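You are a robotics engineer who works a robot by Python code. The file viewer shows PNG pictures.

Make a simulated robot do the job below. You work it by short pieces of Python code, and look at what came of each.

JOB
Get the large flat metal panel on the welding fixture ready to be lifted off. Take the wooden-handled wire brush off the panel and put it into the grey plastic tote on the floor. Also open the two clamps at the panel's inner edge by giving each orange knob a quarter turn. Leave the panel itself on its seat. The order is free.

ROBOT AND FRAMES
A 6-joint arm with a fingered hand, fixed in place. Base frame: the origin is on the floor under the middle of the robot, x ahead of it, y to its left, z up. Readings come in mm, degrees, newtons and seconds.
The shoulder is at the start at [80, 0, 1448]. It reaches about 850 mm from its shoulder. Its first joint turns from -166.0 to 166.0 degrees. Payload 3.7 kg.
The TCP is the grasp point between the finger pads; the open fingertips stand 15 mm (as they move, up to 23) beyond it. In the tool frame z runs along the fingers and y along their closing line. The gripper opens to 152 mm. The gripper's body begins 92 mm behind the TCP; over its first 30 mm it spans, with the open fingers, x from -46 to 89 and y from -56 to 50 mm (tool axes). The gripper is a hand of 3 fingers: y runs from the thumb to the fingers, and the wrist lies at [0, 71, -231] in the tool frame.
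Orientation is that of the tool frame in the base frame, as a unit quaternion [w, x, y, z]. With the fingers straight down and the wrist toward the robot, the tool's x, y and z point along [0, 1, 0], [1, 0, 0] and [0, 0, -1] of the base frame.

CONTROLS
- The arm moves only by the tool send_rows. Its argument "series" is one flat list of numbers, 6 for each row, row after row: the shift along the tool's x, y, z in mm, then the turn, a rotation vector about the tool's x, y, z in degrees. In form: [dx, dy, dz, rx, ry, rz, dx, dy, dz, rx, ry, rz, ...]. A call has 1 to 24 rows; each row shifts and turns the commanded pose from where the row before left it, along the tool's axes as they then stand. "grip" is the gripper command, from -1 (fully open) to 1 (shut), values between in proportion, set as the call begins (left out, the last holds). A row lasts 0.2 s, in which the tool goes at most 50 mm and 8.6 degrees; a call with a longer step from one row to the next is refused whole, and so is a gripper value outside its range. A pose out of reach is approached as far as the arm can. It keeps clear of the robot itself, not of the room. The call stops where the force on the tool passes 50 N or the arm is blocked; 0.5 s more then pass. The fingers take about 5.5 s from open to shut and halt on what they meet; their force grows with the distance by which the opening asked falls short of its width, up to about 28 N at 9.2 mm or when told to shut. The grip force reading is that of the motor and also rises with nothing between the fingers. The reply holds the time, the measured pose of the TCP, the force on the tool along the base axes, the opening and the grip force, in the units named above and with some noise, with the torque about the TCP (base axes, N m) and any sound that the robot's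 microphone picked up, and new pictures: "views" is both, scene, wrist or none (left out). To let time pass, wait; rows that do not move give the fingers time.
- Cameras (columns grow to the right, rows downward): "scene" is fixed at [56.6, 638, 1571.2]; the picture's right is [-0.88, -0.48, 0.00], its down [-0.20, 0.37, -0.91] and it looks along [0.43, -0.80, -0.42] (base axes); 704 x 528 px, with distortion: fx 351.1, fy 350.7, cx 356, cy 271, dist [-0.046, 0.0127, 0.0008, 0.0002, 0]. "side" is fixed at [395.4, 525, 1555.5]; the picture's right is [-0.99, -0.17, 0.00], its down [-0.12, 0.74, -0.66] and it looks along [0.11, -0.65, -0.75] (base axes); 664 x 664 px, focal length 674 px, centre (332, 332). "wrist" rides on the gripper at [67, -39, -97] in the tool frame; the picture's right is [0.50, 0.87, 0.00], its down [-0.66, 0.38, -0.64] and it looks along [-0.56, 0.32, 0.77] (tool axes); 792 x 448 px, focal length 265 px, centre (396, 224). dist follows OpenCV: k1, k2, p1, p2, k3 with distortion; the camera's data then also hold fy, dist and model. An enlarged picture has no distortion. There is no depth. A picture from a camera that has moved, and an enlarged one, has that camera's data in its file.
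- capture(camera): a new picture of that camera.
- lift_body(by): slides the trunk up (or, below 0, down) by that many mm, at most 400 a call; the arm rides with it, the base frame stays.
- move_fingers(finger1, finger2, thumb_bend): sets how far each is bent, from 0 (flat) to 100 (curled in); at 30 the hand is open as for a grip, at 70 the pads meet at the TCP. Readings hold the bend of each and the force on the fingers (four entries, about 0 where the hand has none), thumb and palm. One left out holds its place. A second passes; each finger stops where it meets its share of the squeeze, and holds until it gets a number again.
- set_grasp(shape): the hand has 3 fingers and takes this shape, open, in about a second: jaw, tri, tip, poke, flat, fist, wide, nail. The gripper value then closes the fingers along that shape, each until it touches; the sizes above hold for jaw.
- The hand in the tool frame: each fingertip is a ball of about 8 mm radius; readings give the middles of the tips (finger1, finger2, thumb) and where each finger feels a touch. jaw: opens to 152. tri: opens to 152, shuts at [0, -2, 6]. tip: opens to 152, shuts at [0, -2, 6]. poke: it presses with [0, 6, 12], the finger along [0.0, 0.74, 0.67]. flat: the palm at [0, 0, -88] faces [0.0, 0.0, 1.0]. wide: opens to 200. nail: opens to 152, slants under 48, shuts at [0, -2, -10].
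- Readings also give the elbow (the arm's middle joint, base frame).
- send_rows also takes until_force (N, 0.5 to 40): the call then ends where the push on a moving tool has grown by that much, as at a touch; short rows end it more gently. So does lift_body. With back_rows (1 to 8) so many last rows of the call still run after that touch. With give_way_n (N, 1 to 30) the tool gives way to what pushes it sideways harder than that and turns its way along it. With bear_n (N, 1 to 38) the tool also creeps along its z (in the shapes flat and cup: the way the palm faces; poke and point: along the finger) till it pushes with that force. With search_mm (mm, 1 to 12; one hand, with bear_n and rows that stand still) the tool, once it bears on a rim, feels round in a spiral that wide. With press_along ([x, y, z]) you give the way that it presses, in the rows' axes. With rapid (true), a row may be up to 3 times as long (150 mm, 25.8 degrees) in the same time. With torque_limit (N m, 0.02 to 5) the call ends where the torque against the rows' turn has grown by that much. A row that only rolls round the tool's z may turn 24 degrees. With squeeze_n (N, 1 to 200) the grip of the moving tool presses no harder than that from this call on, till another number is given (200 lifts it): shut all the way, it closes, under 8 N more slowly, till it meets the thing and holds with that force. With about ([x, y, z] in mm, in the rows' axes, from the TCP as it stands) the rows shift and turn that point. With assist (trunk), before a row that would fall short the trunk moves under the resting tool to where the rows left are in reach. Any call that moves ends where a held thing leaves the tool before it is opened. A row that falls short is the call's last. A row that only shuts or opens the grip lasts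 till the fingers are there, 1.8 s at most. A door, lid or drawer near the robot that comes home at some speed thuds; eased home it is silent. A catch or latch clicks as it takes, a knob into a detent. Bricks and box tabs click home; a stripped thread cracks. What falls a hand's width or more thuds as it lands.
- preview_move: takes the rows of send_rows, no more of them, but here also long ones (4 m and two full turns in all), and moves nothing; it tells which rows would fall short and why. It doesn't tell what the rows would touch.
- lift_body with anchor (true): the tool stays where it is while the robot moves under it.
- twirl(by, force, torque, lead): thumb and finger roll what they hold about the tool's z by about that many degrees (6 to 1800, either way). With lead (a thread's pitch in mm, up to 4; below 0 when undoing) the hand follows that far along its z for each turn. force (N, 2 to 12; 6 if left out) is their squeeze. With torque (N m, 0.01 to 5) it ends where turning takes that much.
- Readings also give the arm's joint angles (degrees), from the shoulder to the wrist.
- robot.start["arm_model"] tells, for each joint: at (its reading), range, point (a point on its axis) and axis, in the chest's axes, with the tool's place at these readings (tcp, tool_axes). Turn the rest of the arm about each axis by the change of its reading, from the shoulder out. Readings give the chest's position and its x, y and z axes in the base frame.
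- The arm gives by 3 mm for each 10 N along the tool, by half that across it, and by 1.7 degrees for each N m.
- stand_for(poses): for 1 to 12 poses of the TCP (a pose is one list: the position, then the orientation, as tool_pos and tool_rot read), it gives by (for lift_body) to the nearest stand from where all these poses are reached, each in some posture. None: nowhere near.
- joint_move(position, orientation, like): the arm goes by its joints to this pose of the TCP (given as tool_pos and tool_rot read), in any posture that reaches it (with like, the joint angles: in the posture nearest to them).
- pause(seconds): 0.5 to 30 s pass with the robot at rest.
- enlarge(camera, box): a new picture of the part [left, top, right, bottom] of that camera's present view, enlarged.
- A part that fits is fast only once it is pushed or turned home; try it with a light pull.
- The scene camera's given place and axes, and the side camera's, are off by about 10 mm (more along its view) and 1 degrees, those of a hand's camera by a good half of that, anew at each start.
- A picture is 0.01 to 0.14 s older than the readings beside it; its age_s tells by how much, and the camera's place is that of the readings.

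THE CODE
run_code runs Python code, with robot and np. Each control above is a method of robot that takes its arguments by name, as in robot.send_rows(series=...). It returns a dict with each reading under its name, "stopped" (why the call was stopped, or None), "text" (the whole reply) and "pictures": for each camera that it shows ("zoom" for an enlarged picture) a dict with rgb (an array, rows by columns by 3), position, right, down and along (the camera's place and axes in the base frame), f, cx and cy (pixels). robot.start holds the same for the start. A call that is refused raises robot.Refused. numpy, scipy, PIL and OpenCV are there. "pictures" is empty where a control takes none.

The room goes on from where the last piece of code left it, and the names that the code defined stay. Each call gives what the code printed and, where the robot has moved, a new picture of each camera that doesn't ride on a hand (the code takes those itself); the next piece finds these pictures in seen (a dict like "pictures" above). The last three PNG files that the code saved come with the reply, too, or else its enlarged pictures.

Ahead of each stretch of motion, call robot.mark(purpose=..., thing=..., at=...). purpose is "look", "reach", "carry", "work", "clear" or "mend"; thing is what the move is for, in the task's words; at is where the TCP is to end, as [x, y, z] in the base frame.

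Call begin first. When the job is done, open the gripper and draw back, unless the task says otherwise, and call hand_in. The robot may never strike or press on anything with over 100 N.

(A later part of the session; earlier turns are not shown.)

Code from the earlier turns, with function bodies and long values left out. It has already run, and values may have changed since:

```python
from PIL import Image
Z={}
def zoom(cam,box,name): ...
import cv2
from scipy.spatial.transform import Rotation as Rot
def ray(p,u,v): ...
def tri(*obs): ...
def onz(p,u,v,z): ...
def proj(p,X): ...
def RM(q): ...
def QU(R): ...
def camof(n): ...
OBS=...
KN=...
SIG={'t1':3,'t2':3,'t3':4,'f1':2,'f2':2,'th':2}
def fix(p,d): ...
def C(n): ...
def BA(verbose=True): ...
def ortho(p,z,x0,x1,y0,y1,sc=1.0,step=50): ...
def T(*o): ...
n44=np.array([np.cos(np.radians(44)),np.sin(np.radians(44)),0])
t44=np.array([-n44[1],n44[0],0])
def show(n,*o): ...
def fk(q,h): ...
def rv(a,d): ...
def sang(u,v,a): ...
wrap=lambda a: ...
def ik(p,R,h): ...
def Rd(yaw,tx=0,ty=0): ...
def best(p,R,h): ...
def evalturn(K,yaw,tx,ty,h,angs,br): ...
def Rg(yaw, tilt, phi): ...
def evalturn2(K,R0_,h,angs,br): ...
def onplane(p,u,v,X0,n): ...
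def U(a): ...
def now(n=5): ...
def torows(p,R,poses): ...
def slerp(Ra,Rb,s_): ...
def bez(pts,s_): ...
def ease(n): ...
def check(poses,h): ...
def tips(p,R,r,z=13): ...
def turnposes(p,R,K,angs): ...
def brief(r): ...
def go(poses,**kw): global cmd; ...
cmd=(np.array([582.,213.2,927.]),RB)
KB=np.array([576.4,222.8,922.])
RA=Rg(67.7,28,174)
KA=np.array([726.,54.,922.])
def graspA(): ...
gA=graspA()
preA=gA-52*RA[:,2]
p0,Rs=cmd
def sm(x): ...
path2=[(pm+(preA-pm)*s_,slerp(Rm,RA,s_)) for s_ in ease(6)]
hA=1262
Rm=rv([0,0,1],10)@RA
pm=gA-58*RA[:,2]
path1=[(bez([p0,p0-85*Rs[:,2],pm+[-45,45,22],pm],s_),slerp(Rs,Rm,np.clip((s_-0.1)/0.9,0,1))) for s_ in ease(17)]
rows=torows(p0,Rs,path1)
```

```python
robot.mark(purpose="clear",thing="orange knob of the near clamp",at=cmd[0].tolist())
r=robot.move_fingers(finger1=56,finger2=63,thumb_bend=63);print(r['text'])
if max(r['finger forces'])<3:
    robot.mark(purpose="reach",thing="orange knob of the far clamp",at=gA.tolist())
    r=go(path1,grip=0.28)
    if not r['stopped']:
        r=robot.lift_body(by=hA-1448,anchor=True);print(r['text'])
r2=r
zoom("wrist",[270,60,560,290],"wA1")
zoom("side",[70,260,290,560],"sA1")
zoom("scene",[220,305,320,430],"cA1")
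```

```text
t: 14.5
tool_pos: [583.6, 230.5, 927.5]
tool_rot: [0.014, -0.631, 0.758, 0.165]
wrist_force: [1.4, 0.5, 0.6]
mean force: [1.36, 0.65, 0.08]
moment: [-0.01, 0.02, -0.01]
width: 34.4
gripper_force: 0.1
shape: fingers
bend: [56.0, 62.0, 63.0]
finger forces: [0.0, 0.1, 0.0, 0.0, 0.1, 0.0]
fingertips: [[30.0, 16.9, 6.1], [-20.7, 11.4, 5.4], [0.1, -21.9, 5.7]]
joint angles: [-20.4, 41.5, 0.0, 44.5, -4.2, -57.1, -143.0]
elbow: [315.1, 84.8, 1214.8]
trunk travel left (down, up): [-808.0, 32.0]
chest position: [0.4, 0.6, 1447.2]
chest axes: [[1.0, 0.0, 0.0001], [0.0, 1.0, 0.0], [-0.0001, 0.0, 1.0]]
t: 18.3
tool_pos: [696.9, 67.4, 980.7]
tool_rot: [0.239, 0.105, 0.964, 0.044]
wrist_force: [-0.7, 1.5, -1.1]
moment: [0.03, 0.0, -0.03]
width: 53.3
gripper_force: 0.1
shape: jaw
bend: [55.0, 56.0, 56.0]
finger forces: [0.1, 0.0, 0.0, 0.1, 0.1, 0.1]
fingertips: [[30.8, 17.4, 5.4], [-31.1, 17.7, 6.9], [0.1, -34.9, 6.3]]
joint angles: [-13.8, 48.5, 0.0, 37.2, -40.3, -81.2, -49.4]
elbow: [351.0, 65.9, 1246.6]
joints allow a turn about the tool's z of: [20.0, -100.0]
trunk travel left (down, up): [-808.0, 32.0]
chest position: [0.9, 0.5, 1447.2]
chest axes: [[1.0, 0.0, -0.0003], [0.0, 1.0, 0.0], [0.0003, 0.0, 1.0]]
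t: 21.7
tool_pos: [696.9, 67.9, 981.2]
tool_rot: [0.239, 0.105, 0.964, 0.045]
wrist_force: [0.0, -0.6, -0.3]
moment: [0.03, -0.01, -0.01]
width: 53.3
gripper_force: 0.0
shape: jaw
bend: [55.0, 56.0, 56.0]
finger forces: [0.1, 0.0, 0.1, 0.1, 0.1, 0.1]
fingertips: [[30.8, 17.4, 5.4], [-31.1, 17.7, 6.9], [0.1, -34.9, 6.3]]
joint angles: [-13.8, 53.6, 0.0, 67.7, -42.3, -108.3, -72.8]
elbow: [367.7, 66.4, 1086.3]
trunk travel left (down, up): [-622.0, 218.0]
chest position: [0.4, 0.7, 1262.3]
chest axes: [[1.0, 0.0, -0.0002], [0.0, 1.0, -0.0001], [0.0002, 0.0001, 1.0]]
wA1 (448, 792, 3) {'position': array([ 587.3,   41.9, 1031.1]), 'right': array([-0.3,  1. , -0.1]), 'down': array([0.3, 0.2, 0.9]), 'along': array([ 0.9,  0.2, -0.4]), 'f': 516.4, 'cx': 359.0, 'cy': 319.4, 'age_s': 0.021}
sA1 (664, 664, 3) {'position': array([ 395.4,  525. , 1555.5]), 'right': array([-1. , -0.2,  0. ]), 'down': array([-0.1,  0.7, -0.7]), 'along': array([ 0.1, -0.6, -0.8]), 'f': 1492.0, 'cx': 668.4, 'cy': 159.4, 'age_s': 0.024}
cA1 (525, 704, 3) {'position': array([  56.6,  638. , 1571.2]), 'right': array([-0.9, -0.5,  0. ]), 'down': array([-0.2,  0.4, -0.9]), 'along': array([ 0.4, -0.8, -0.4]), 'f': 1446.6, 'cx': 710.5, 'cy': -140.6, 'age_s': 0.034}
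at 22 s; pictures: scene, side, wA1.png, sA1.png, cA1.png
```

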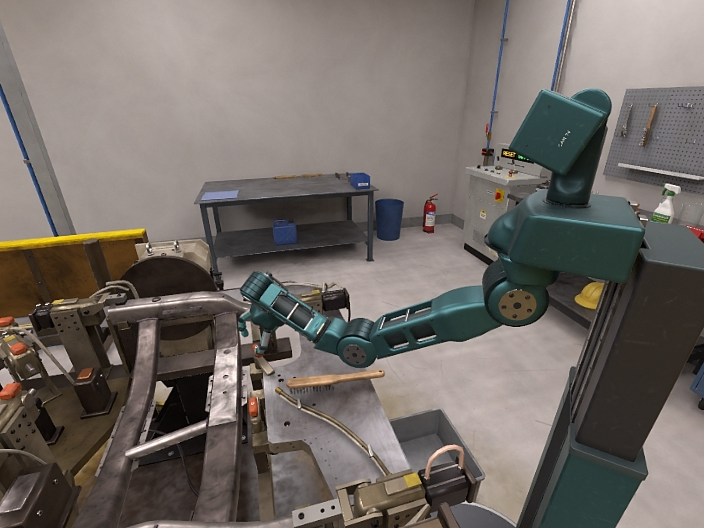

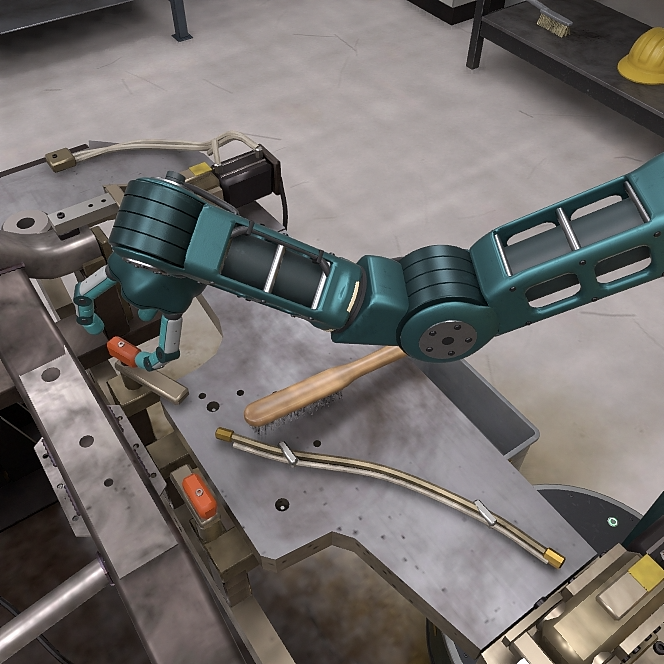

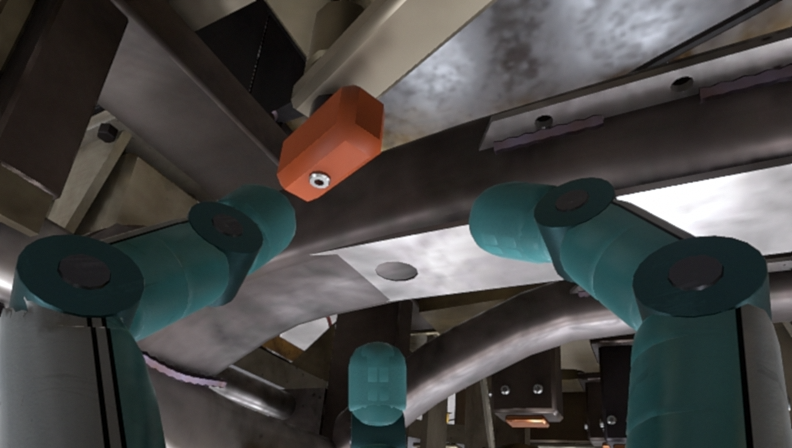

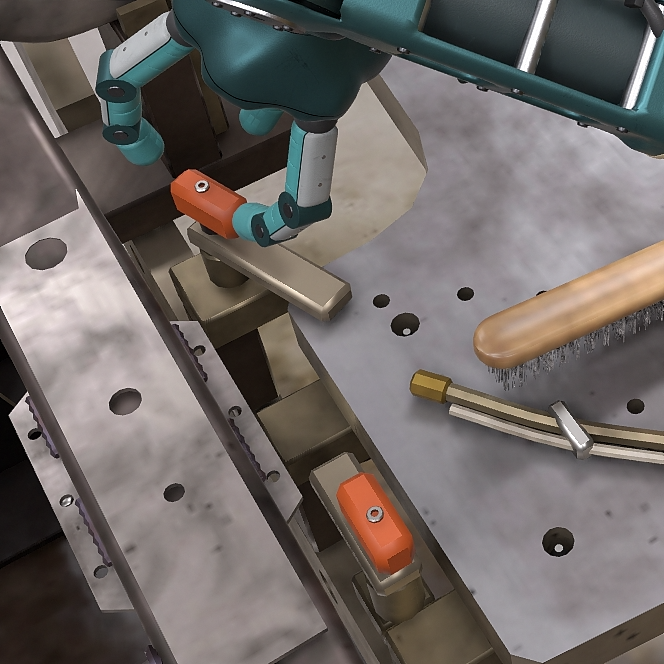

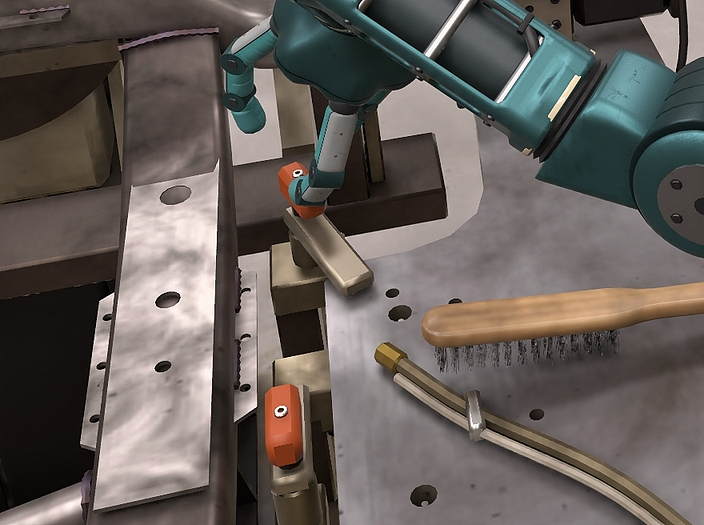

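```python
T2=np.array(r2['tool_pos']);R2=RM(r2['tool_rot'])
print(T(('wA1',319,181),('sA',173,187)))
OBS['knobA']+=[('wA1',319,181)]
OBS['rh1']=[('sR1',153,527),('cAB',132,114),('wA1',396,271)]
OBS['f2c']=[('sA1',146,148),('cA1',251,119),('wA1',377.5,368)]
KN['f2c']=T2+R2@np.array(r2['fingertips'][1]);SIG['f2c']=1.2
PT=BA()
print(T2-cmd[0],np.degrees(Rot.from_matrix(R2.T@cmd[1]).as_rotvec()))
```

```text
(array([727.4,  50.2, 930. ]), [0.1, 0.1])
side [1.45, -1.04, 9.89, -0.08, 0.11, -0.6]
scene [-2.67, -3.54, -0.2, -0.86, -0.57, 0.18]
wrist [-4.9, 3.59, -17.29, -0.47, -0.39, 0.08]
knobA [727.2  50.  929.6] [1.2 0.8 1.2] [0.1, 0.2, 0.2]
knobB [575.8 222.9 934.2] [1.  0.7 1.2] [0.1, 0.3, 0.2]
hole1 [626.6  73.7 880.8] [1.1 1.  1.3] [0.2, 0.1, 0.1]
hole2 [477.4 114.6 880.8] [1.  1.1 1.4] [0.1, 0.2]
hole3 [500.1 196.2 880.8] [1.  1.  1.3] [0.2, 0.2]
bhole [368.4 -50.3 909. ] [1.1 2.7 2.9] [0.1, 0.1]
screw1 [ 630.1 -241.3  885.3] [1.6 2.  2. ] [0.5, 0.1, 0.6]
screw2 [ 695.5 -165.4  885.6] [2.4 3.6 3.3] [0.0, 0.0]
pivot [ 742.9 -156.3  949.9] [1.5 1.5 1.5] [0.2, 0.2, 0.2]
pc1 [ 594.1 -246.3  880.6] [1.2 1.6 1.3] [0.3, 0.3]
pc2 [ 710.6 -130.6  880.7] [1.4 1.7 1.4] [0.3, 0.3]
P [489.2 -99.8 880.6] [0.8 0.8 1.2] [0.5, 0.6, 0.1]
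t1 [  45.6 -422.7  179.1] [ 3.8  6.8 10.4] [0.7, 1.0, 0.7]
t2 [ 318.3 -709.6  175. ] [ 3.5 13.6 15.6] [1.0, 1.0]
t3 [ 520.9 -503.3  184.3] [ 5.4 12.5 18.8] [0.3, 0.3]
f1 [ 542.  -112.   917.5] [0.6 0.7 0.7] [2.2, 1.0, 1.2]
th [ 414.6 -185.6  917.6] [0.7 0.7 0.7] [2.5, 1.4, 1.6]
f2 [ 541.4 -258.7  917.2] [0.7 0.7 0.7] [0.5, 0.4]
hole4 [609.2  86.4 880.7] [1.1 1.  1.3] [0.3, 0.1, 0.2]
hole5 [582.5  61.  880.8] [1.  1.1 1.4] [0.2, 0.1]
rh2 [717.5 180.  921. ] [1.4 0.9 1.4] [0.1, 0.2, 0.1]
rh3 [674.7 222.6 921.3] [1.3 0.8 1.3] [0.2, 0.2, 0.1]
rc [585.3 271.7 918.4] [1.7 1.6 3. ] [0.3, 0.3]
f1b [542.2 227.2 968.8] [0.6 0.6 0.6] [0.1, 0.3]
f2b [599.3 209.5 982.9] [0.6 0.6 0.6] [0.3, 0.4, 0.9]
thb [557.7 166.5 963.6] [0.6 0.6 0.6] [0.5, 0.6, 0.4]
rh1 [795.  102.4 920.9] [1.3 0.8 1.2] [0.0, 0.0, 0.0]
f2c [730.4  78.7 992. ] [0.6 0.6 0.6] [0.4, 1.3, 0.9]
plane 880.7153987705685 cost 12.906570761430094
[-0.2  0.4  2.7] [ 0.2  0.1 -0.2]
at 22 s; pictures: none, as the robot has not moved
```

```python
KA=np.array([727.2,50.,917.5]);gA=graspA()
cmd=(T2.copy(),cmd[1]);p0,Rs=cmd
dn=[(p0+(gA-p0)*s_,slerp(Rs,RA,min(1,s_*1.6))) for s_ in ease(6)]
pv=robot.preview_move(series=torows(p0,Rs,dn+turnposes(gA,RA,KA,np.arange(10,101,10))).ravel().tolist())['text'];print(pv)
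check(turnposes(gA,RA,KA,[0,95]),hA)
if 'every row' in pv:
    robot.mark(purpose="reach",thing="orange knob of the far clamp",at=gA.tolist())
    r=go(dn);print(gA)
    if not r['stopped'] and np.linalg.norm(r['wrist_force'])<3 and np.linalg.norm(np.array(r['tool_pos'])-gA)<2.5:
        r=go([cmd],grip=1)
zoom("wrist",[300,80,530,270],"wA2")
zoom("side",[60,280,220,440],"sA2")
zoom("scene",[220,310,300,390],"cA2")
```

```text
every row is in reach
fingertips at the last pose, as now bent (base frame): [[693.0, 25.0, 904.0], [707.0, 79.0, 931.0], [752.0, 42.0, 911.0]]
[725.4  60.7 922.8] [-13.7  60.8   0.   38.8 -41.  -98.5 -51. ] m 17 r 15 elbow [ 386.    75.  1126.3]
[716.7  47.3 922.8] [   4.3   57.4    0.    46.4   14.9  -66.  -158.7] m 13 r 24 elbow [ 385.5  -22.7 1107.6]
t: 23.2
tool_pos: [725.2, 61.1, 919.8]
tool_rot: [0.24, 0.188, 0.952, 0.023]
wrist_force: [1.1, 0.0, -0.6]
moment: [-0.02, 0.01, 0.02]
width: 53.3
gripper_force: 0.0
shape: jaw
bend: [55.0, 56.0, 56.0]
finger forces: [0.1, 0.1, 0.0, 0.0, 0.1, 0.0]
fingertips: [[30.8, 17.4, 5.4], [-31.1, 17.7, 6.9], [0.1, -34.9, 6.3]]
joint angles: [-13.7, 61.0, 0.0, 37.9, -40.7, -97.9, -50.5]
elbow: [387.8, 73.3, 1128.0]
joints allow a turn about the tool's z of: [20.0, -110.0]
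trunk travel left (down, up): [-622.0, 218.0]
chest position: [0.3, 0.6, 1262.4]
chest axes: [[1.0, 0.0, -0.0001], [0.0, 1.0, 0.0], [0.0001, 0.0, 1.0]]
[725.4  60.7 922.8]
wA2 (448, 792, 3) {'position': array([612.5,  54.5, 971.4]), 'right': array([-0.1,  1. , -0.1]), 'down': array([0.4, 0.1, 0.9]), 'along': array([ 0.9,  0.1, -0.4]), 'f': 625.1, 'cx': 351.2, 'cy': 339.5, 'age_s': 0.029}
sA2 (664, 664, 3) {'position': array([ 395.4,  525. , 1555.5]), 'right': array([-1. , -0.2,  0. ]), 'down': array([-0.1,  0.7, -0.7]), 'along': array([ 0.1, -0.6, -0.8]), 'f': 2797.5, 'cx': 1128.8, 'cy': 215.8, 'age_s': 0.032}
cA2 (525, 704, 3) {'position': array([  56.6,  638. , 1571.2]), 'right': array([-0.9, -0.5,  0. ]), 'down': array([-0.2,  0.4, -0.9]), 'along': array([ 0.4, -0.8, -0.4]), 'f': 2266.5, 'cx': 977.3, 'cy': -252.7, 'age_s': 0.042}
at 23 s; pictures: scene, side, wA2.png, sA2.png, cA2.png
```

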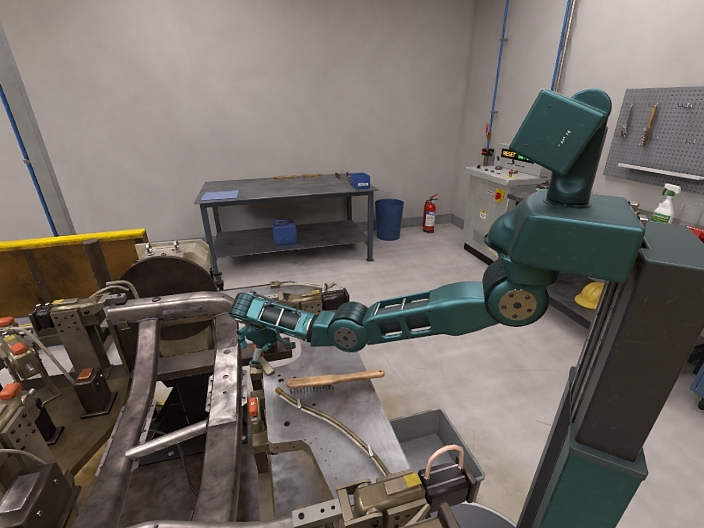

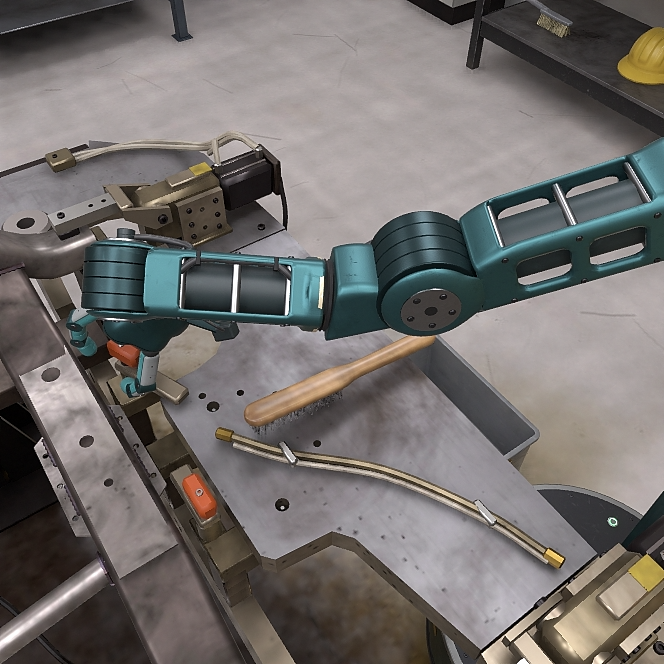

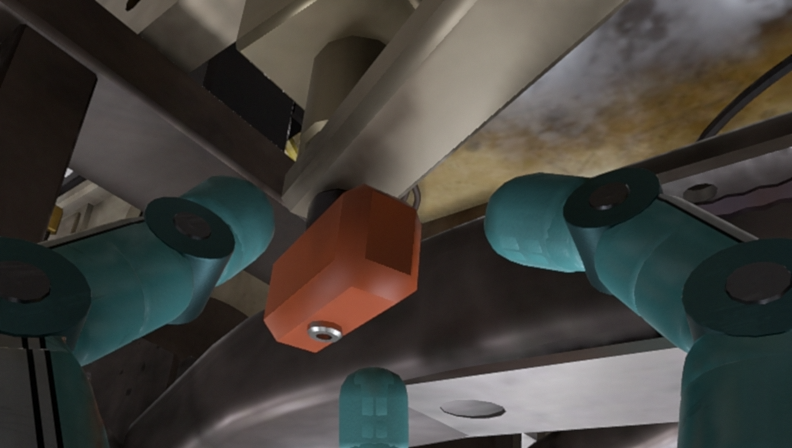

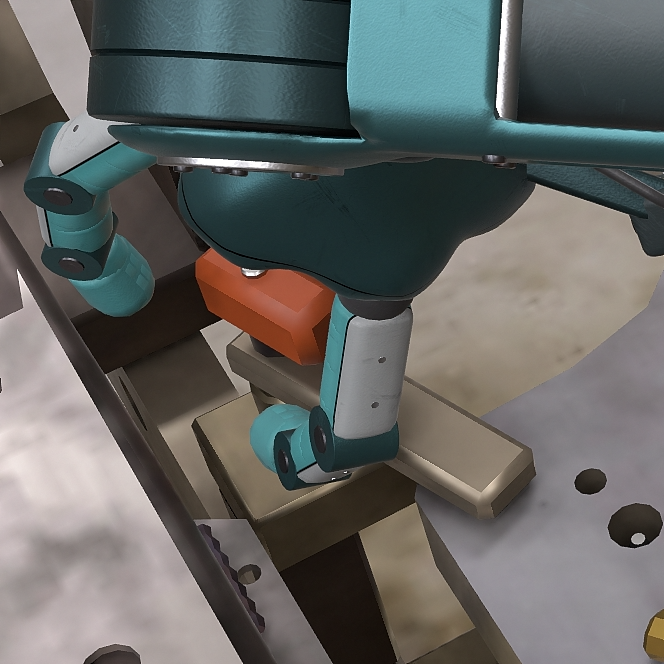

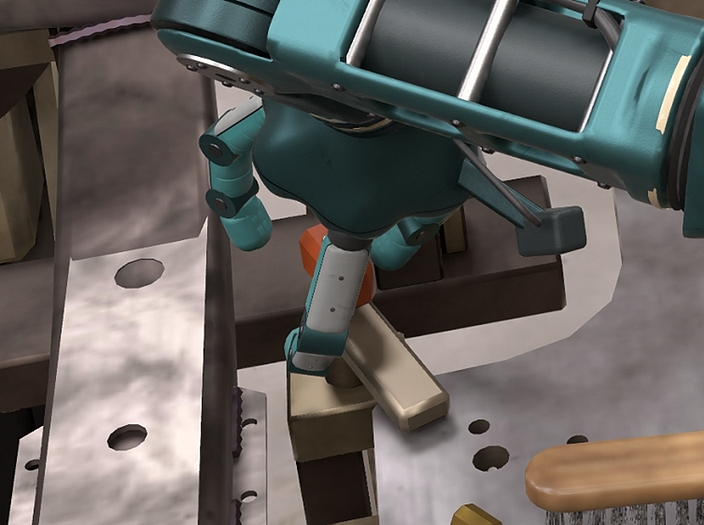

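```python
print(proj(C('wA2'),PT['knobA']),'seen 324,334')
cmd=(np.array(r['tool_pos']),RA)
r=go([(gA,RA),(gA,RA)]+[(gA,RA)]*9,grip=1)
zoom("wrist",[300,80,530,270],"wA3")
zoom("side",[60,280,220,440],"sA3")
zoom("scene",[220,310,300,390],"cA3")
```

```text
[323.  334.6] seen 324,334
t: 25.9
tool_pos: [727.5, 61.2, 922.0]
tool_rot: [0.24, 0.187, 0.952, 0.021]
wrist_force: [3.1, 2.3, -0.1]
mean force: [0.83, 0.4, 0.12]
moment: [-0.12, 0.08, -0.01]
width: 19.6
gripper_force: 28.0
shape: jaw
bend: [71.0, 71.0, 60.0]
finger forces: [27.5, 27.7, 0.0, 0.1, 30.6, 0.1]
fingertips: [[6.1, 3.2, 4.4], [-5.7, 2.2, 4.6], [0.5, -26.2, 6.2]]
touch: [[2.6, 0.4, 4.1], [-4.1, -0.5, 5.4], [-0.3, -21.8, 6.1]]
joint angles: [-13.7, 61.5, 0.0, 37.4, -40.9, -97.9, -50.5]
elbow: [386.9, 75.3, 1129.2]
joints allow a turn about the tool's z of: [20.0, -110.0]
trunk travel left (down, up): [-622.0, 218.0]
chest position: [1.1, 0.1, 1262.6]
chest axes: [[1.0, 0.0003, -0.0008], [-0.0003, 1.0, -0.0005], [0.0008, 0.0005, 1.0]]
wA3 (448, 792, 3) {'position': array([613.6,  56.3, 973.8]), 'right': array([-0.1,  1. , -0.1]), 'down': array([0.4, 0.1, 0.9]), 'along': array([ 0.9,  0.1, -0.4]), 'f': 625.1, 'cx': 351.2, 'cy': 339.5, 'age_s': 0.049}
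sA3 (664, 664, 3) {'position': array([ 395.4,  525. , 1555.5]), 'right': array([-1. , -0.2,  0. ]), 'down': array([-0.1,  0.7, -0.7]), 'along': array([ 0.1, -0.6, -0.8]), 'f': 2797.5, 'cx': 1128.8, 'cy': 215.8, 'age_s': 0.052}
cA3 (525, 704, 3) {'position': array([  56.6,  638. , 1571.2]), 'right': array([-0.9, -0.5,  0. ]), 'down': array([-0.2,  0.4, -0.9]), 'along': array([ 0.4, -0.8, -0.4]), 'f': 2266.5, 'cx': 977.3, 'cy': -252.7, 'age_s': 0.029}
at 26 s; pictures: scene, side, wA3.png, sA3.png, cA3.png
```

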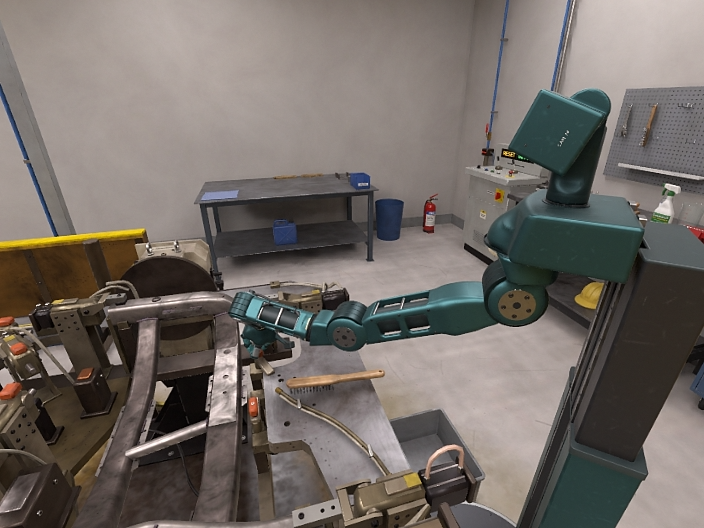

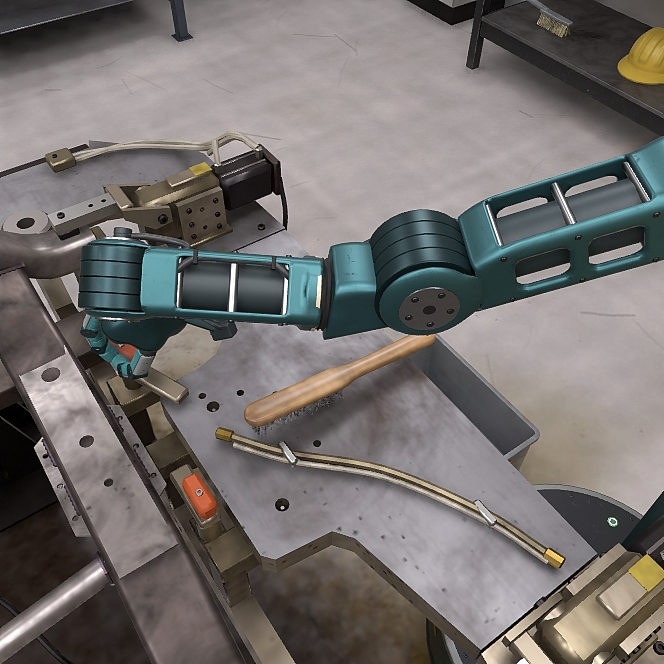

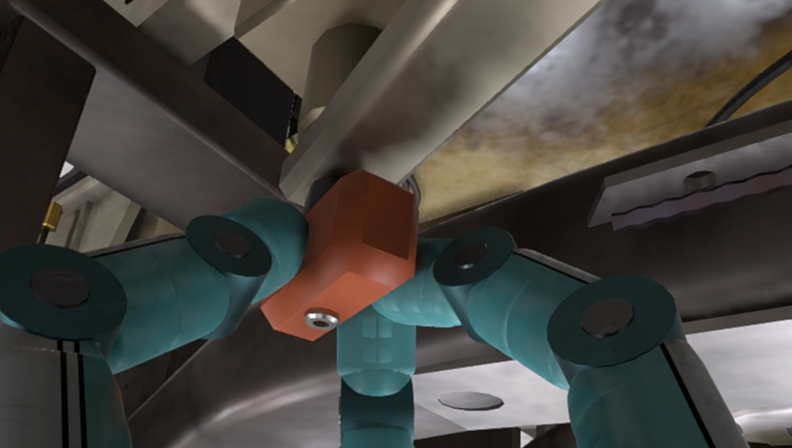

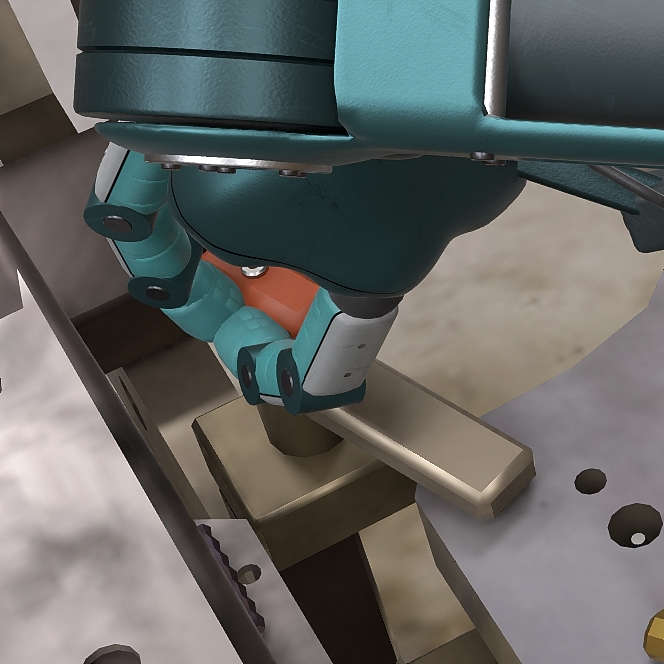

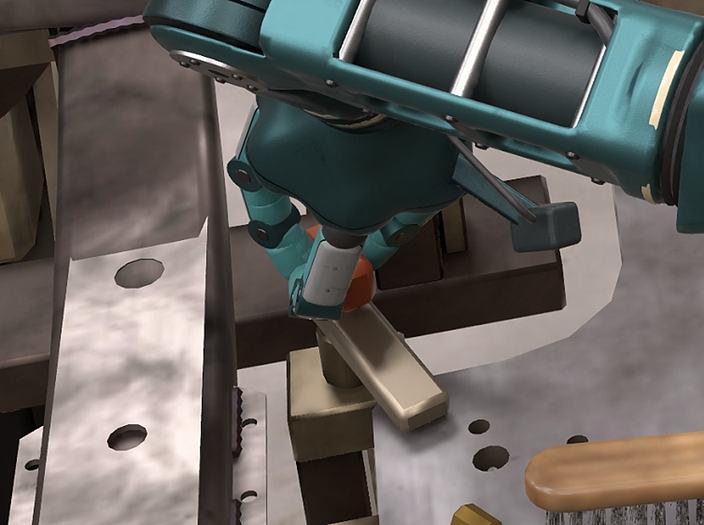

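```python
cmd=(np.array([726.3,60.8,922.5]),RA)
tp=turnposes(cmd[0],cmd[1],KA,[2,5,9,14,20,27,34,41,48,55,62,69,76,82,87,91,95])
robot.mark(purpose="work",thing="orange knob of the far clamp",at=tp[-1][0].tolist())
r=go(tp,torque_limit=0.4)
zoom("wrist",[300,80,530,270],"wA4")
zoom("side",[60,260,240,440],"sA4")
zoom("scene",[220,300,310,390],"cA4")
```

```text
t: 30.2
tool_pos: [715.5, 48.0, 922.2]
tool_rot: [0.145, -0.573, 0.783, 0.192]
wrist_force: [-2.5, 2.0, -0.9]
moment: [-0.05, -0.05, -0.31]
width: 19.9
gripper_force: 28.1
shape: jaw
bend: [71.0, 71.0, 60.0]
finger forces: [39.0, 0.0, 0.0, 0.0, 33.1, 0.0]
fingertips: [[5.4, 3.2, 4.9], [-4.9, 3.0, 4.6], [0.5, -26.2, 6.2]]
touch: [[3.9, -0.4, 4.8], -, [0.3, -22.0, 6.6]]
joint angles: [4.1, 57.0, 0.0, 47.2, 14.4, -66.5, -158.1]
elbow: [386.8, -20.1, 1106.6]
joints allow a turn about the tool's z of: [40.0, -10.0]
trunk travel left (down, up): [-622.0, 218.0]
chest position: [0.1, 0.5, 1261.9]
chest axes: [[1.0, 0.0, -0.0002], [0.0, 1.0, -0.0004], [0.0002, 0.0004, 1.0]]
heard: click
wA4 (448, 792, 3) {'position': array([731.3, -62.4, 974.5]), 'right': array([-1. , -0.2, -0.1]), 'down': array([-0.2,  0.4,  0.9]), 'along': array([-0.1,  0.9, -0.4]), 'f': 625.1, 'cx': 351.2, 'cy': 339.5, 'age_s': 0.02}
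sA4 (664, 664, 3) {'position': array([ 395.4,  525. , 1555.5]), 'right': array([-1. , -0.2,  0. ]), 'down': array([-0.1,  0.7, -0.7]), 'along': array([ 0.1, -0.6, -0.8]), 'f': 2486.7, 'cx': 1003.4, 'cy': 265.6, 'age_s': 0.023}
cA4 (525, 704, 3) {'position': array([  56.6,  638. , 1571.2]), 'right': array([-0.9, -0.5,  0. ]), 'down': array([-0.2,  0.4, -0.9]), 'along': array([ 0.4, -0.8, -0.4]), 'f': 2016.8, 'cx': 879.4, 'cy': -167.1, 'age_s': 0.033}
at 30 s; pictures: scene, side, wA4.png, sA4.png, cA4.png
```

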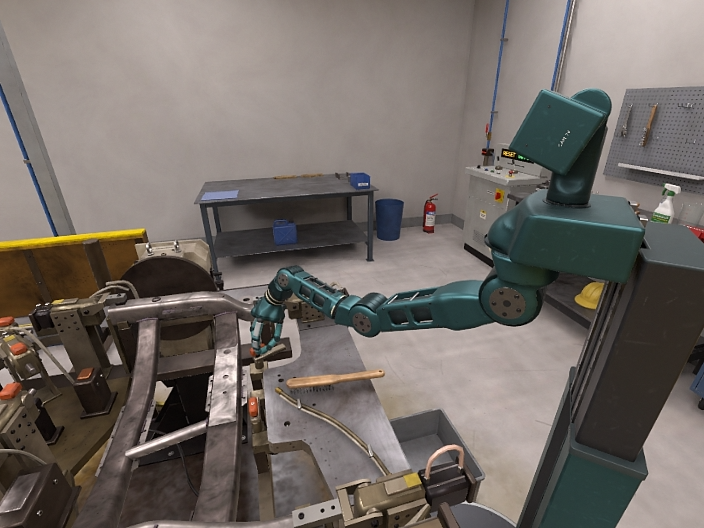

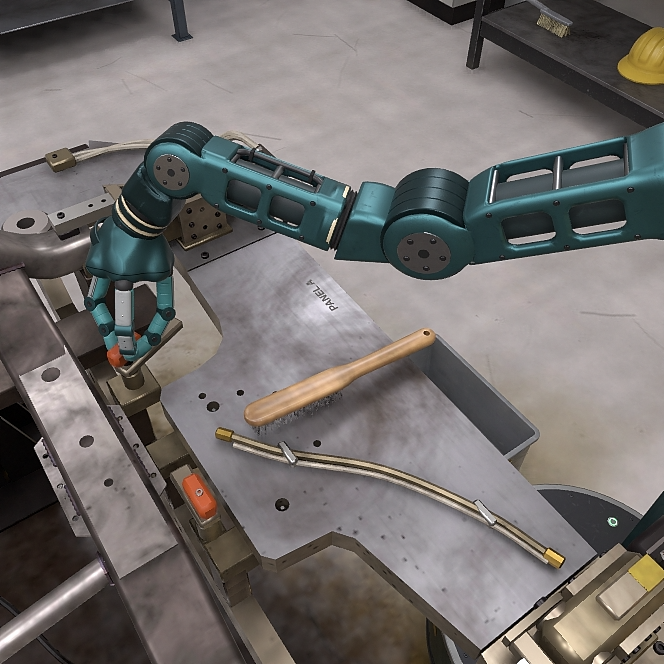

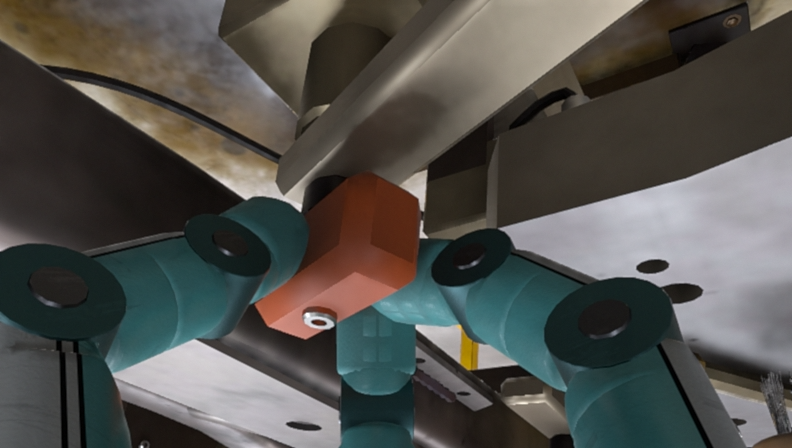

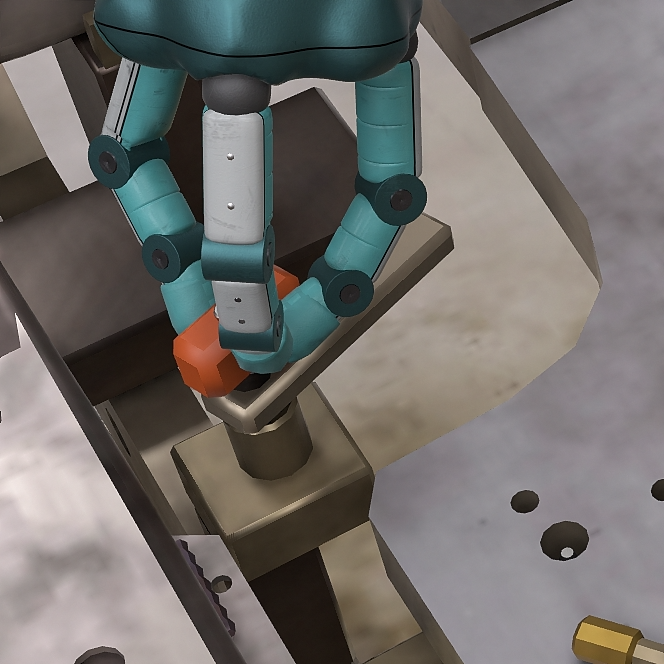

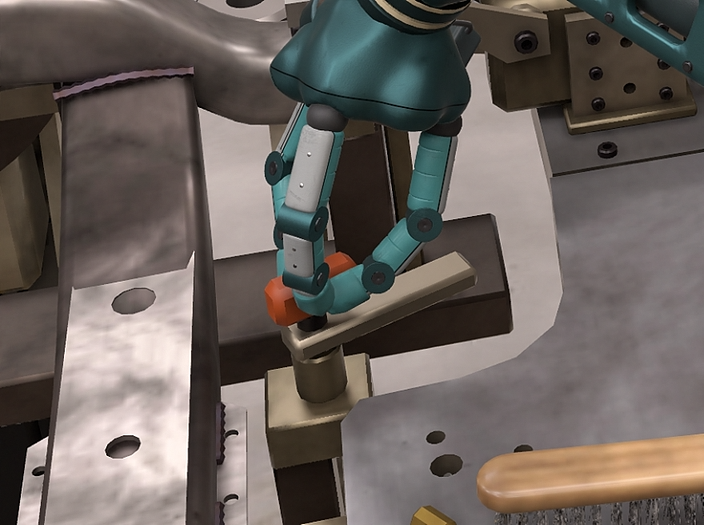

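```python
e=(onz(C('sA4'),424,214,896.5)+onz(C('sA4'),447,227,896.5))/2-KA;print('A now',np.degrees(np.arctan2(e[1],e[0]))%360)
e=(onz(C('sA'),531,432,896.5)+onz(C('sA'),477,488,896.5))/2-KA;print('A before',np.degrees(np.arctan2(e[1],e[0]))%360)
import matplotlib;matplotlib.use('Agg');import matplotlib.pyplot as plt
bh=PT['bhole'];ub=U(40.8);vb=U(130.8)
edges={'head':[('sBr',(70,399),(300,298)),('sBr',(110,466),(335,362)),('cBr',(125,374),(305,354)),('cBr',(125,419),(315,400)),('wB2',(65,0),(300,211)),('wB2',(288,0),(395,127))],
'handle':[('sBr',(390,268),(570,183)),('sBr',(400,318),(600,231)),('cBr',(380,351),(530,332)),('cBr',(385,387),(540,368))]}
fig,axs=plt.subplots(2,2,figsize=(11,10))
for ax,(part,s_) in zip(axs.ravel(),[('head',225),('head',140),('handle',95),('handle',10)]):
    O=bh+s_*ub
    for nm,a,b in edges[part]:
        o,d1=ray(C(nm),*a);_,d2=ray(C(nm),*b);n=np.cross(d1,d2)
        vs=np.array([-40,40]);zs=[(n@o-n[:2]@(O+v*vb)[:2])/n[2] for v in vs];ax.plot(vs,zs,label=nm)
    ax.set_xlim(-35,35);ax.set_ylim(875,945);ax.set_aspect(1);ax.grid();ax.set_title(f'{part} {s_}');ax.legend()
plt.savefig('sec.png',dpi=80)
for nm,uv,z in [('sBr',(43,440),914),('sBr',(620,195),903),('sBr',(88,502),881),('sBr',(340,388),881),('cBr',(118,451),881),('cBr',(324,428),881),('sBr',(312,295),917),('sBr',(345,358),905),('wB2',(395,243),914)]:
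    X=onz(C(nm),*uv,z)-bh;print(nm,uv,round(X@ub),round(X@vb))
```

```text
A now 242.87479817012218
A before 156.6479473296493
Traceback (most recent call last):
  File "code32", line 4, in <module>
    import matplotlib;matplotlib.use('Agg');import matplotlib.pyplot as plt
    ^^^^^^^^^^^^^^^^^
ModuleNotFoundError: No module named 'matplotlib'
at 30 s; pictures: none, as the robot has not moved
```

```python
def edgeang(nm,a,b,z):
    e=onz(C(nm),*b,z)-onz(C(nm),*a,z);return round(np.degrees(np.arctan2(e[1],e[0]))%360,1)
print('A before',edgeang('sA',(144,330),(473,523),885),edgeang('wA3',(410,172),(622,0),897))
print('A now',edgeang('sA4',(260,424),(453,247),885),edgeang('wA4',(410,178),(641,0),897),edgeang('cA4',(308,359),(476,287),885))
print('B before',edgeang('sB',(232,491),(551,301),883),'now',edgeang('sA1',(375,585),(311,472),892),edgeang('wB5',(462,195),(386,0),892))
bh=PT['bhole'];ub=U(40.8);vb=U(130.8)
edges={'head':[('sBr',(70,399),(300,298)),('sBr',(110,466),(335,362)),('cBr',(125,374),(305,354)),('cBr',(125,419),(315,400)),('wB2',(65,0),(300,211)),('wB2',(288,0),(395,127))],
'handle':[('sBr',(390,268),(570,183)),('sBr',(400,318),(600,231)),('cBr',(380,351),(530,332)),('cBr',(385,387),(540,368))]}
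ims=[]
for part,s_ in [('head',225),('head',140),('handle',95),('handle',10)]:
    O=bh+s_*ub;im=np.full((420,420,3),255,np.uint8);px=lambda v,z:(int(210+6*v),int(6*(945-z)))
    for g in range(-30,31,10):
        cv2.line(im,px(g,875),px(g,945),(210,210,210));cv2.line(im,px(-35,910+g),px(35,910+g),(210,210,210));cv2.putText(im,str(910+g),px(-35,910+g),0,.4,(0,0,0));cv2.putText(im,str(g),px(g,876),0,.4,(0,0,0))
    for nm,a,b in edges[part]:
        o,d1=ray(C(nm),*a);_,d2=ray(C(nm),*b);n=np.cross(d1,d2)
        pts=[px(v,(n@o-n[:2]@(O+v*vb)[:2])/n[2]) for v in (-40,40)];cv2.line(im,*pts,{'s':(255,0,0),'c':(0,150,0),'w':(0,0,255)}[nm[0]],1)
    cv2.putText(im,f'{part} {s_}',(150,15),0,.5,(0,0,0));ims.append(im)
Image.fromarray(np.vstack([np.hstack(ims[:2]),np.hstack(ims[2:])])).save('sec.png')
for nm,uv,z in [('sBr',(43,440),914),('sBr',(620,195),903),('sBr',(88,502),881),('sBr',(340,388),881),('cBr',(118,451),881),('cBr',(324,428),881),('sBr',(312,295),917),('sBr',(345,358),905),('wB2',(395,243),914)]:
    X=onz(C(nm),*uv,z)-bh;print(nm,uv,round(X@ub),round(X@vb))
```

```text
A before 157.4 154.2
A now 246.2 247.9 246.2
B before 224.5 now 313.4 312.7
sBr (43, 440) 253 -1
sBr (620, 195) -12 4
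sBr (88, 502) 243 11
sBr (340, 388) 132 15
cBr (118, 451) 248 7
cBr (324, 428) 132 14
sBr (312, 295) 132 -7
sBr (345, 358) 132 18
wB2 (395, 243) 260 -2
at 30 s; pictures: sec.png
```

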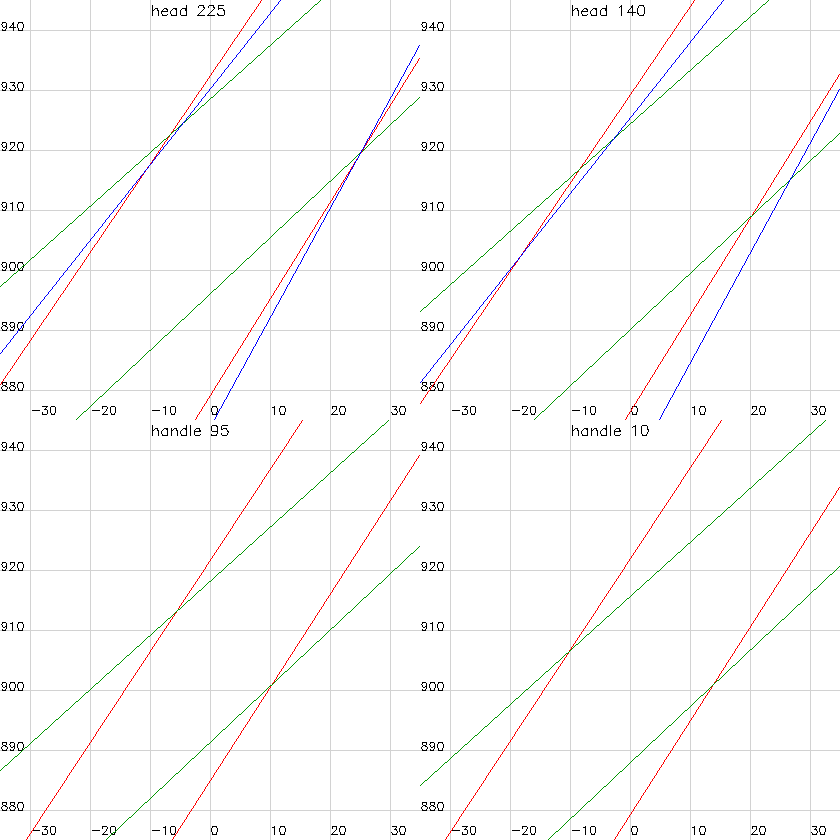

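```python
RG=Rg(130.8,3.5,220.8)
cG=bh+165*ub+(5+8)*vb;cG[2]=911.5;gG=cG-6*RG[:,2];print(gG)
for h in (1262,1320,1352):
    print(h);check([(gG+[0,0,60],RG),(gG,RG)],h)
tc=np.mean([onz(C('wT'),u,v,178) for u,v in [(158,78),(351,407),(538,358),(402,-8)]],0);print('tote',tc,tc@n44,tc@t44)
for yaw in (60,66,72):
    RT=rv([0,0,1],yaw-130.8)@RG
    pT=np.array([tc[0],tc[1],42.])-20*t44+28*n44
    Rb=RT@RG.T
    print(yaw,[(round((X-tc)@n44),round((X-tc)@t44)) for X in [pT+Rb@(bh+s_*ub+3*vb-gG) for s_ in (-12,258)]])
    check([(pT,RT)],644)
```

```text
[484.5  67.1 917.5]
1262
[484.5  67.1 977.5] [ -17.7   32.3    0.   119.9  -42.9 -122.6 -145.1] m -8 r 238 elbow [281.9  64.8 992.4]
[484.5  67.1 917.5] [ -17.7   24.5    0.   116.6  -38.9 -114.2 -136.8] m 1 r 224 elbow [245.1  53.  966. ]
1320
[484.5  67.1 977.5] [ -17.7   24.7    0.   116.7  -39.  -114.5 -137.1] m 1 r 225 elbow [ 246.2   53.4 1024.7]
[484.5  67.1 917.5] [ -17.7   18.5    0.   111.2  -36.4 -105.2 -129.4] m 10 r 203 elbow [ 214.5   43.2 1007.4]
1352
[484.5  67.1 977.5] [ -17.7   21.2    0.   114.1  -37.5 -109.6 -132.9] m 5 r 214 elbow [ 228.4   47.7 1046.4]
[484.5  67.1 917.5] [ -17.7   15.9    0.   107.4  -35.6 -100.  -125.5] m 15 r 189 elbow [ 200.9   38.9 1033.4]
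tote [ 283.8 -465.4  178. ] -119.11123274163302 -531.8909404317327
60 [(-30, 147), (44, -113)]
[ 317.8 -460.3   42. ] [ 56.3  38.3   0.   30.9 -42.8 -54.7 -94. ] m 29 r 7 elbow [ 212.4 -198.8  397.8]
66 [(-47, 140), (54, -110)]
[ 317.8 -460.3   42. ] [  57.    35.8    0.    35.9  -40.4  -52.4 -101.8] m 34 r 11 elbow [ 204.3 -191.   387.7]
72 [(-64, 131), (63, -107)]
[ 317.8 -460.3   42. ] [  57.6   33.9    0.    39.5  -37.5  -49.8 -109.6] m 38 r 15 elbow [ 197.4 -185.3  380.4]
at 30 s; pictures: none, as the robot has not moved
```

```python
robot.mark(purpose="clear",thing="orange knob of the far clamp",at=(cmd[0]+[0,0,110]).tolist())
r=robot.move_fingers(finger1=61,finger2=61,thumb_bend=55);print(r['text'])
if max(r['finger forces'])<3:
    r=robot.lift_body(by=110);print(r['text'])
    hG=r['chest position'][2]
    cmd=(np.array(r['tool_pos']),cmd[1]);p0,Rs=cmd
    preG=gG-48*RG[:,2]
    path=[(bez([p0,(p0+preG)/2+[-40,0,25],preG],s_),slerp(Rs,RG,s_)) for s_ in ease(11)]
    check(path,hG)
    pv=robot.preview_move(series=torows(p0,Rs,path).ravel().tolist())['text'];print(pv)
    if 'every row' in pv and not r['stopped']:
        robot.mark(purpose="reach",thing="wooden-handled wire brush",at=gG.tolist())
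        r=go(path,grip=0.0,views='wrist');r3=r
        Z['w3']=r['pictures']['wrist'];Image.fromarray(Z['w3']['rgb']).save('w3.png')
        zoom("side",[90,280,450,540],"sG1")
        zoom("wrist",[200,0,620,300],"wG1")
```

```text
t: 31.5
tool_pos: [716.1, 45.8, 925.1]
tool_rot: [0.146, -0.576, 0.781, 0.193]
wrist_force: [-0.4, -0.6, -0.3]
mean force: [-1.04, 0.63, -0.1]
moment: [0.0, 0.01, -0.02]
width: 40.1
gripper_force: 0.2
shape: fingers
bend: [61.0, 61.0, 55.0]
finger forces: [0.0, 0.0, 0.0, 0.0, 0.1, 0.0]
fingertips: [[23.5, 13.0, 5.9], [-21.9, 13.0, 6.7], [0.3, -37.3, 6.2]]
joint angles: [4.3, 57.4, 0.0, 46.7, 14.8, -66.4, -158.6]
elbow: [386.3, -23.4, 1108.3]
trunk travel left (down, up): [-622.0, 218.0]
chest position: [0.0, -0.0, 1262.0]
chest axes: [[1.0, -0.0001, -0.0002], [0.0001, 1.0, 0.0001], [0.0002, -0.0001, 1.0]]
t: 33.6
tool_pos: [715.6, 47.5, 1034.3]
tool_rot: [0.146, -0.576, 0.781, 0.193]
wrist_force: [0.6, -0.7, -0.3]
moment: [0.0, 0.03, -0.02]
width: 39.4
gripper_force: 0.1
shape: fingers
bend: [61.0, 61.0, 55.0]
finger forces: [0.1, 0.0, 0.1, 0.0, 0.0, 0.0]
fingertips: [[21.6, 12.9, 6.0], [-21.9, 13.0, 6.7], [0.3, -37.3, 6.2]]
joint angles: [4.3, 57.3, 0.0, 47.1, 14.8, -66.7, -158.5]
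elbow: [383.8, -24.7, 1212.8]
trunk travel left (down, up): [-732.0, 108.0]
chest position: [-0.0, -0.5, 1372.0]
chest axes: [[1.0, 0.0, -0.0002], [0.0, 1.0, 0.0], [0.0002, 0.0, 1.0]]
[ 701.1   48.3 1033.3] [   3.7   52.9    0.    56.6   12.   -71.4 -155.4] m 17 r 42 elbow [ 372.6  -18.6 1194. ]
[ 679.1   49.6 1031.3] [   2.6   47.8    0.    67.6    8.1  -77.2 -151.8] m 20 r 65 elbow [ 355.9  -12.6 1168.6]
[ 652.2   51.3 1028. ] [   1.2   42.6    0.    78.4    3.4  -83.  -148.4] m 24 r 93 elbow [ 336.7   -5.1 1144.5]
[ 622.9   53.2 1023. ] [  -0.8   37.7    0.    88.1   -2.   -88.4 -145.2] m 27 r 122 elbow [ 316.2    3.3 1123.3]
[ 593.3   55.3 1016.3] [  -3.2   33.1    0.    96.2   -7.9  -93.  -142.5] m 22 r 148 elbow [ 295.5   12.  1105.4]
[ 565.2   57.4 1008. ] [  -5.9   29.1    0.   102.4  -14.1  -96.7 -140. ] m 18 r 170 elbow [ 275.3   20.4 1090.7]
[540.1  59.5 998.6] [  -8.9   25.5    0.   106.8  -20.2  -99.5 -137.6] m 15 r 187 elbow [ 256.4   27.6 1079.1]
[518.8  61.4 988.6] [ -11.7   22.6    0.   109.6  -25.8 -101.6 -135.1] m 13 r 197 elbow [ 239.8   33.3 1070.3]
[501.9  63.1 979. ] [ -14.3   20.3    0.   111.   -30.6 -103.  -132.7] m 12 r 202 elbow [ 226.4   37.4 1064. ]
[489.7  64.4 970.9] [ -16.3   18.7    0.   111.4  -34.1 -104.  -130.6] m 11 r 204 elbow [ 216.6   40.1 1059.9]
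[482.3  65.2 965.4] [ -17.6   17.7    0.   111.4  -36.3 -104.6 -129.2] m 10 r 204 elbow [ 210.8   41.5 1057.6]
every row is in reach
fingertips at the last pose, as now bent (base frame): [[458.0, 61.0, 958.0], [491.0, 89.0, 961.0], [507.0, 37.0, 960.0]]
t: 36.2
tool_pos: [484.3, 63.7, 965.7]
tool_rot: [0.031, -0.348, 0.937, 0.01]
wrist_force: [-0.8, 0.7, -0.3]
moment: [0.03, 0.0, -0.01]
width: 75.4
gripper_force: 0.1
shape: jaw
bend: [50.0, 50.0, 50.0]
finger forces: [0.0, 0.0, 0.1, 0.1, 0.0, 0.1]
fingertips: [[40.1, 22.8, 5.6], [-39.8, 23.2, 5.4], [0.6, -45.9, 6.1]]
joint angles: [-17.4, 17.9, 0.0, 111.1, -36.2, -104.4, -129.0]
elbow: [212.4, 41.6, 1057.3]
joints allow a turn about the tool's z of: [20.0, -50.0]
trunk travel left (down, up): [-732.0, 108.0]
chest position: [-0.3, -0.4, 1372.0]
chest axes: [[1.0, 0.0, 0.0001], [0.0, 1.0, 0.0], [-0.0001, 0.0, 1.0]]
sG1 (664, 664, 3) {'position': array([ 395.4,  525. , 1555.5]), 'right': array([-1. , -0.2,  0. ]), 'down': array([-0.1,  0.7, -0.7]), 'along': array([ 0.1, -0.6, -0.8]), 'f': 1243.3, 'cx': 446.4, 'cy': 188.1, 'age_s': 0.03}
wG1 (448, 792, 3) {'position': array([ 454.2,  -11.3, 1058.3]), 'right': array([-0.9,  0.3, -0. ]), 'down': array([0.2, 0.7, 0.7]), 'along': array([ 0.3,  0.6, -0.7]), 'f': 395.9, 'cx': 375.1, 'cy': 334.5, 'age_s': 0.027}
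at 36 s; pictures: scene, side, w3.png, sG1.png, wG1.png
```

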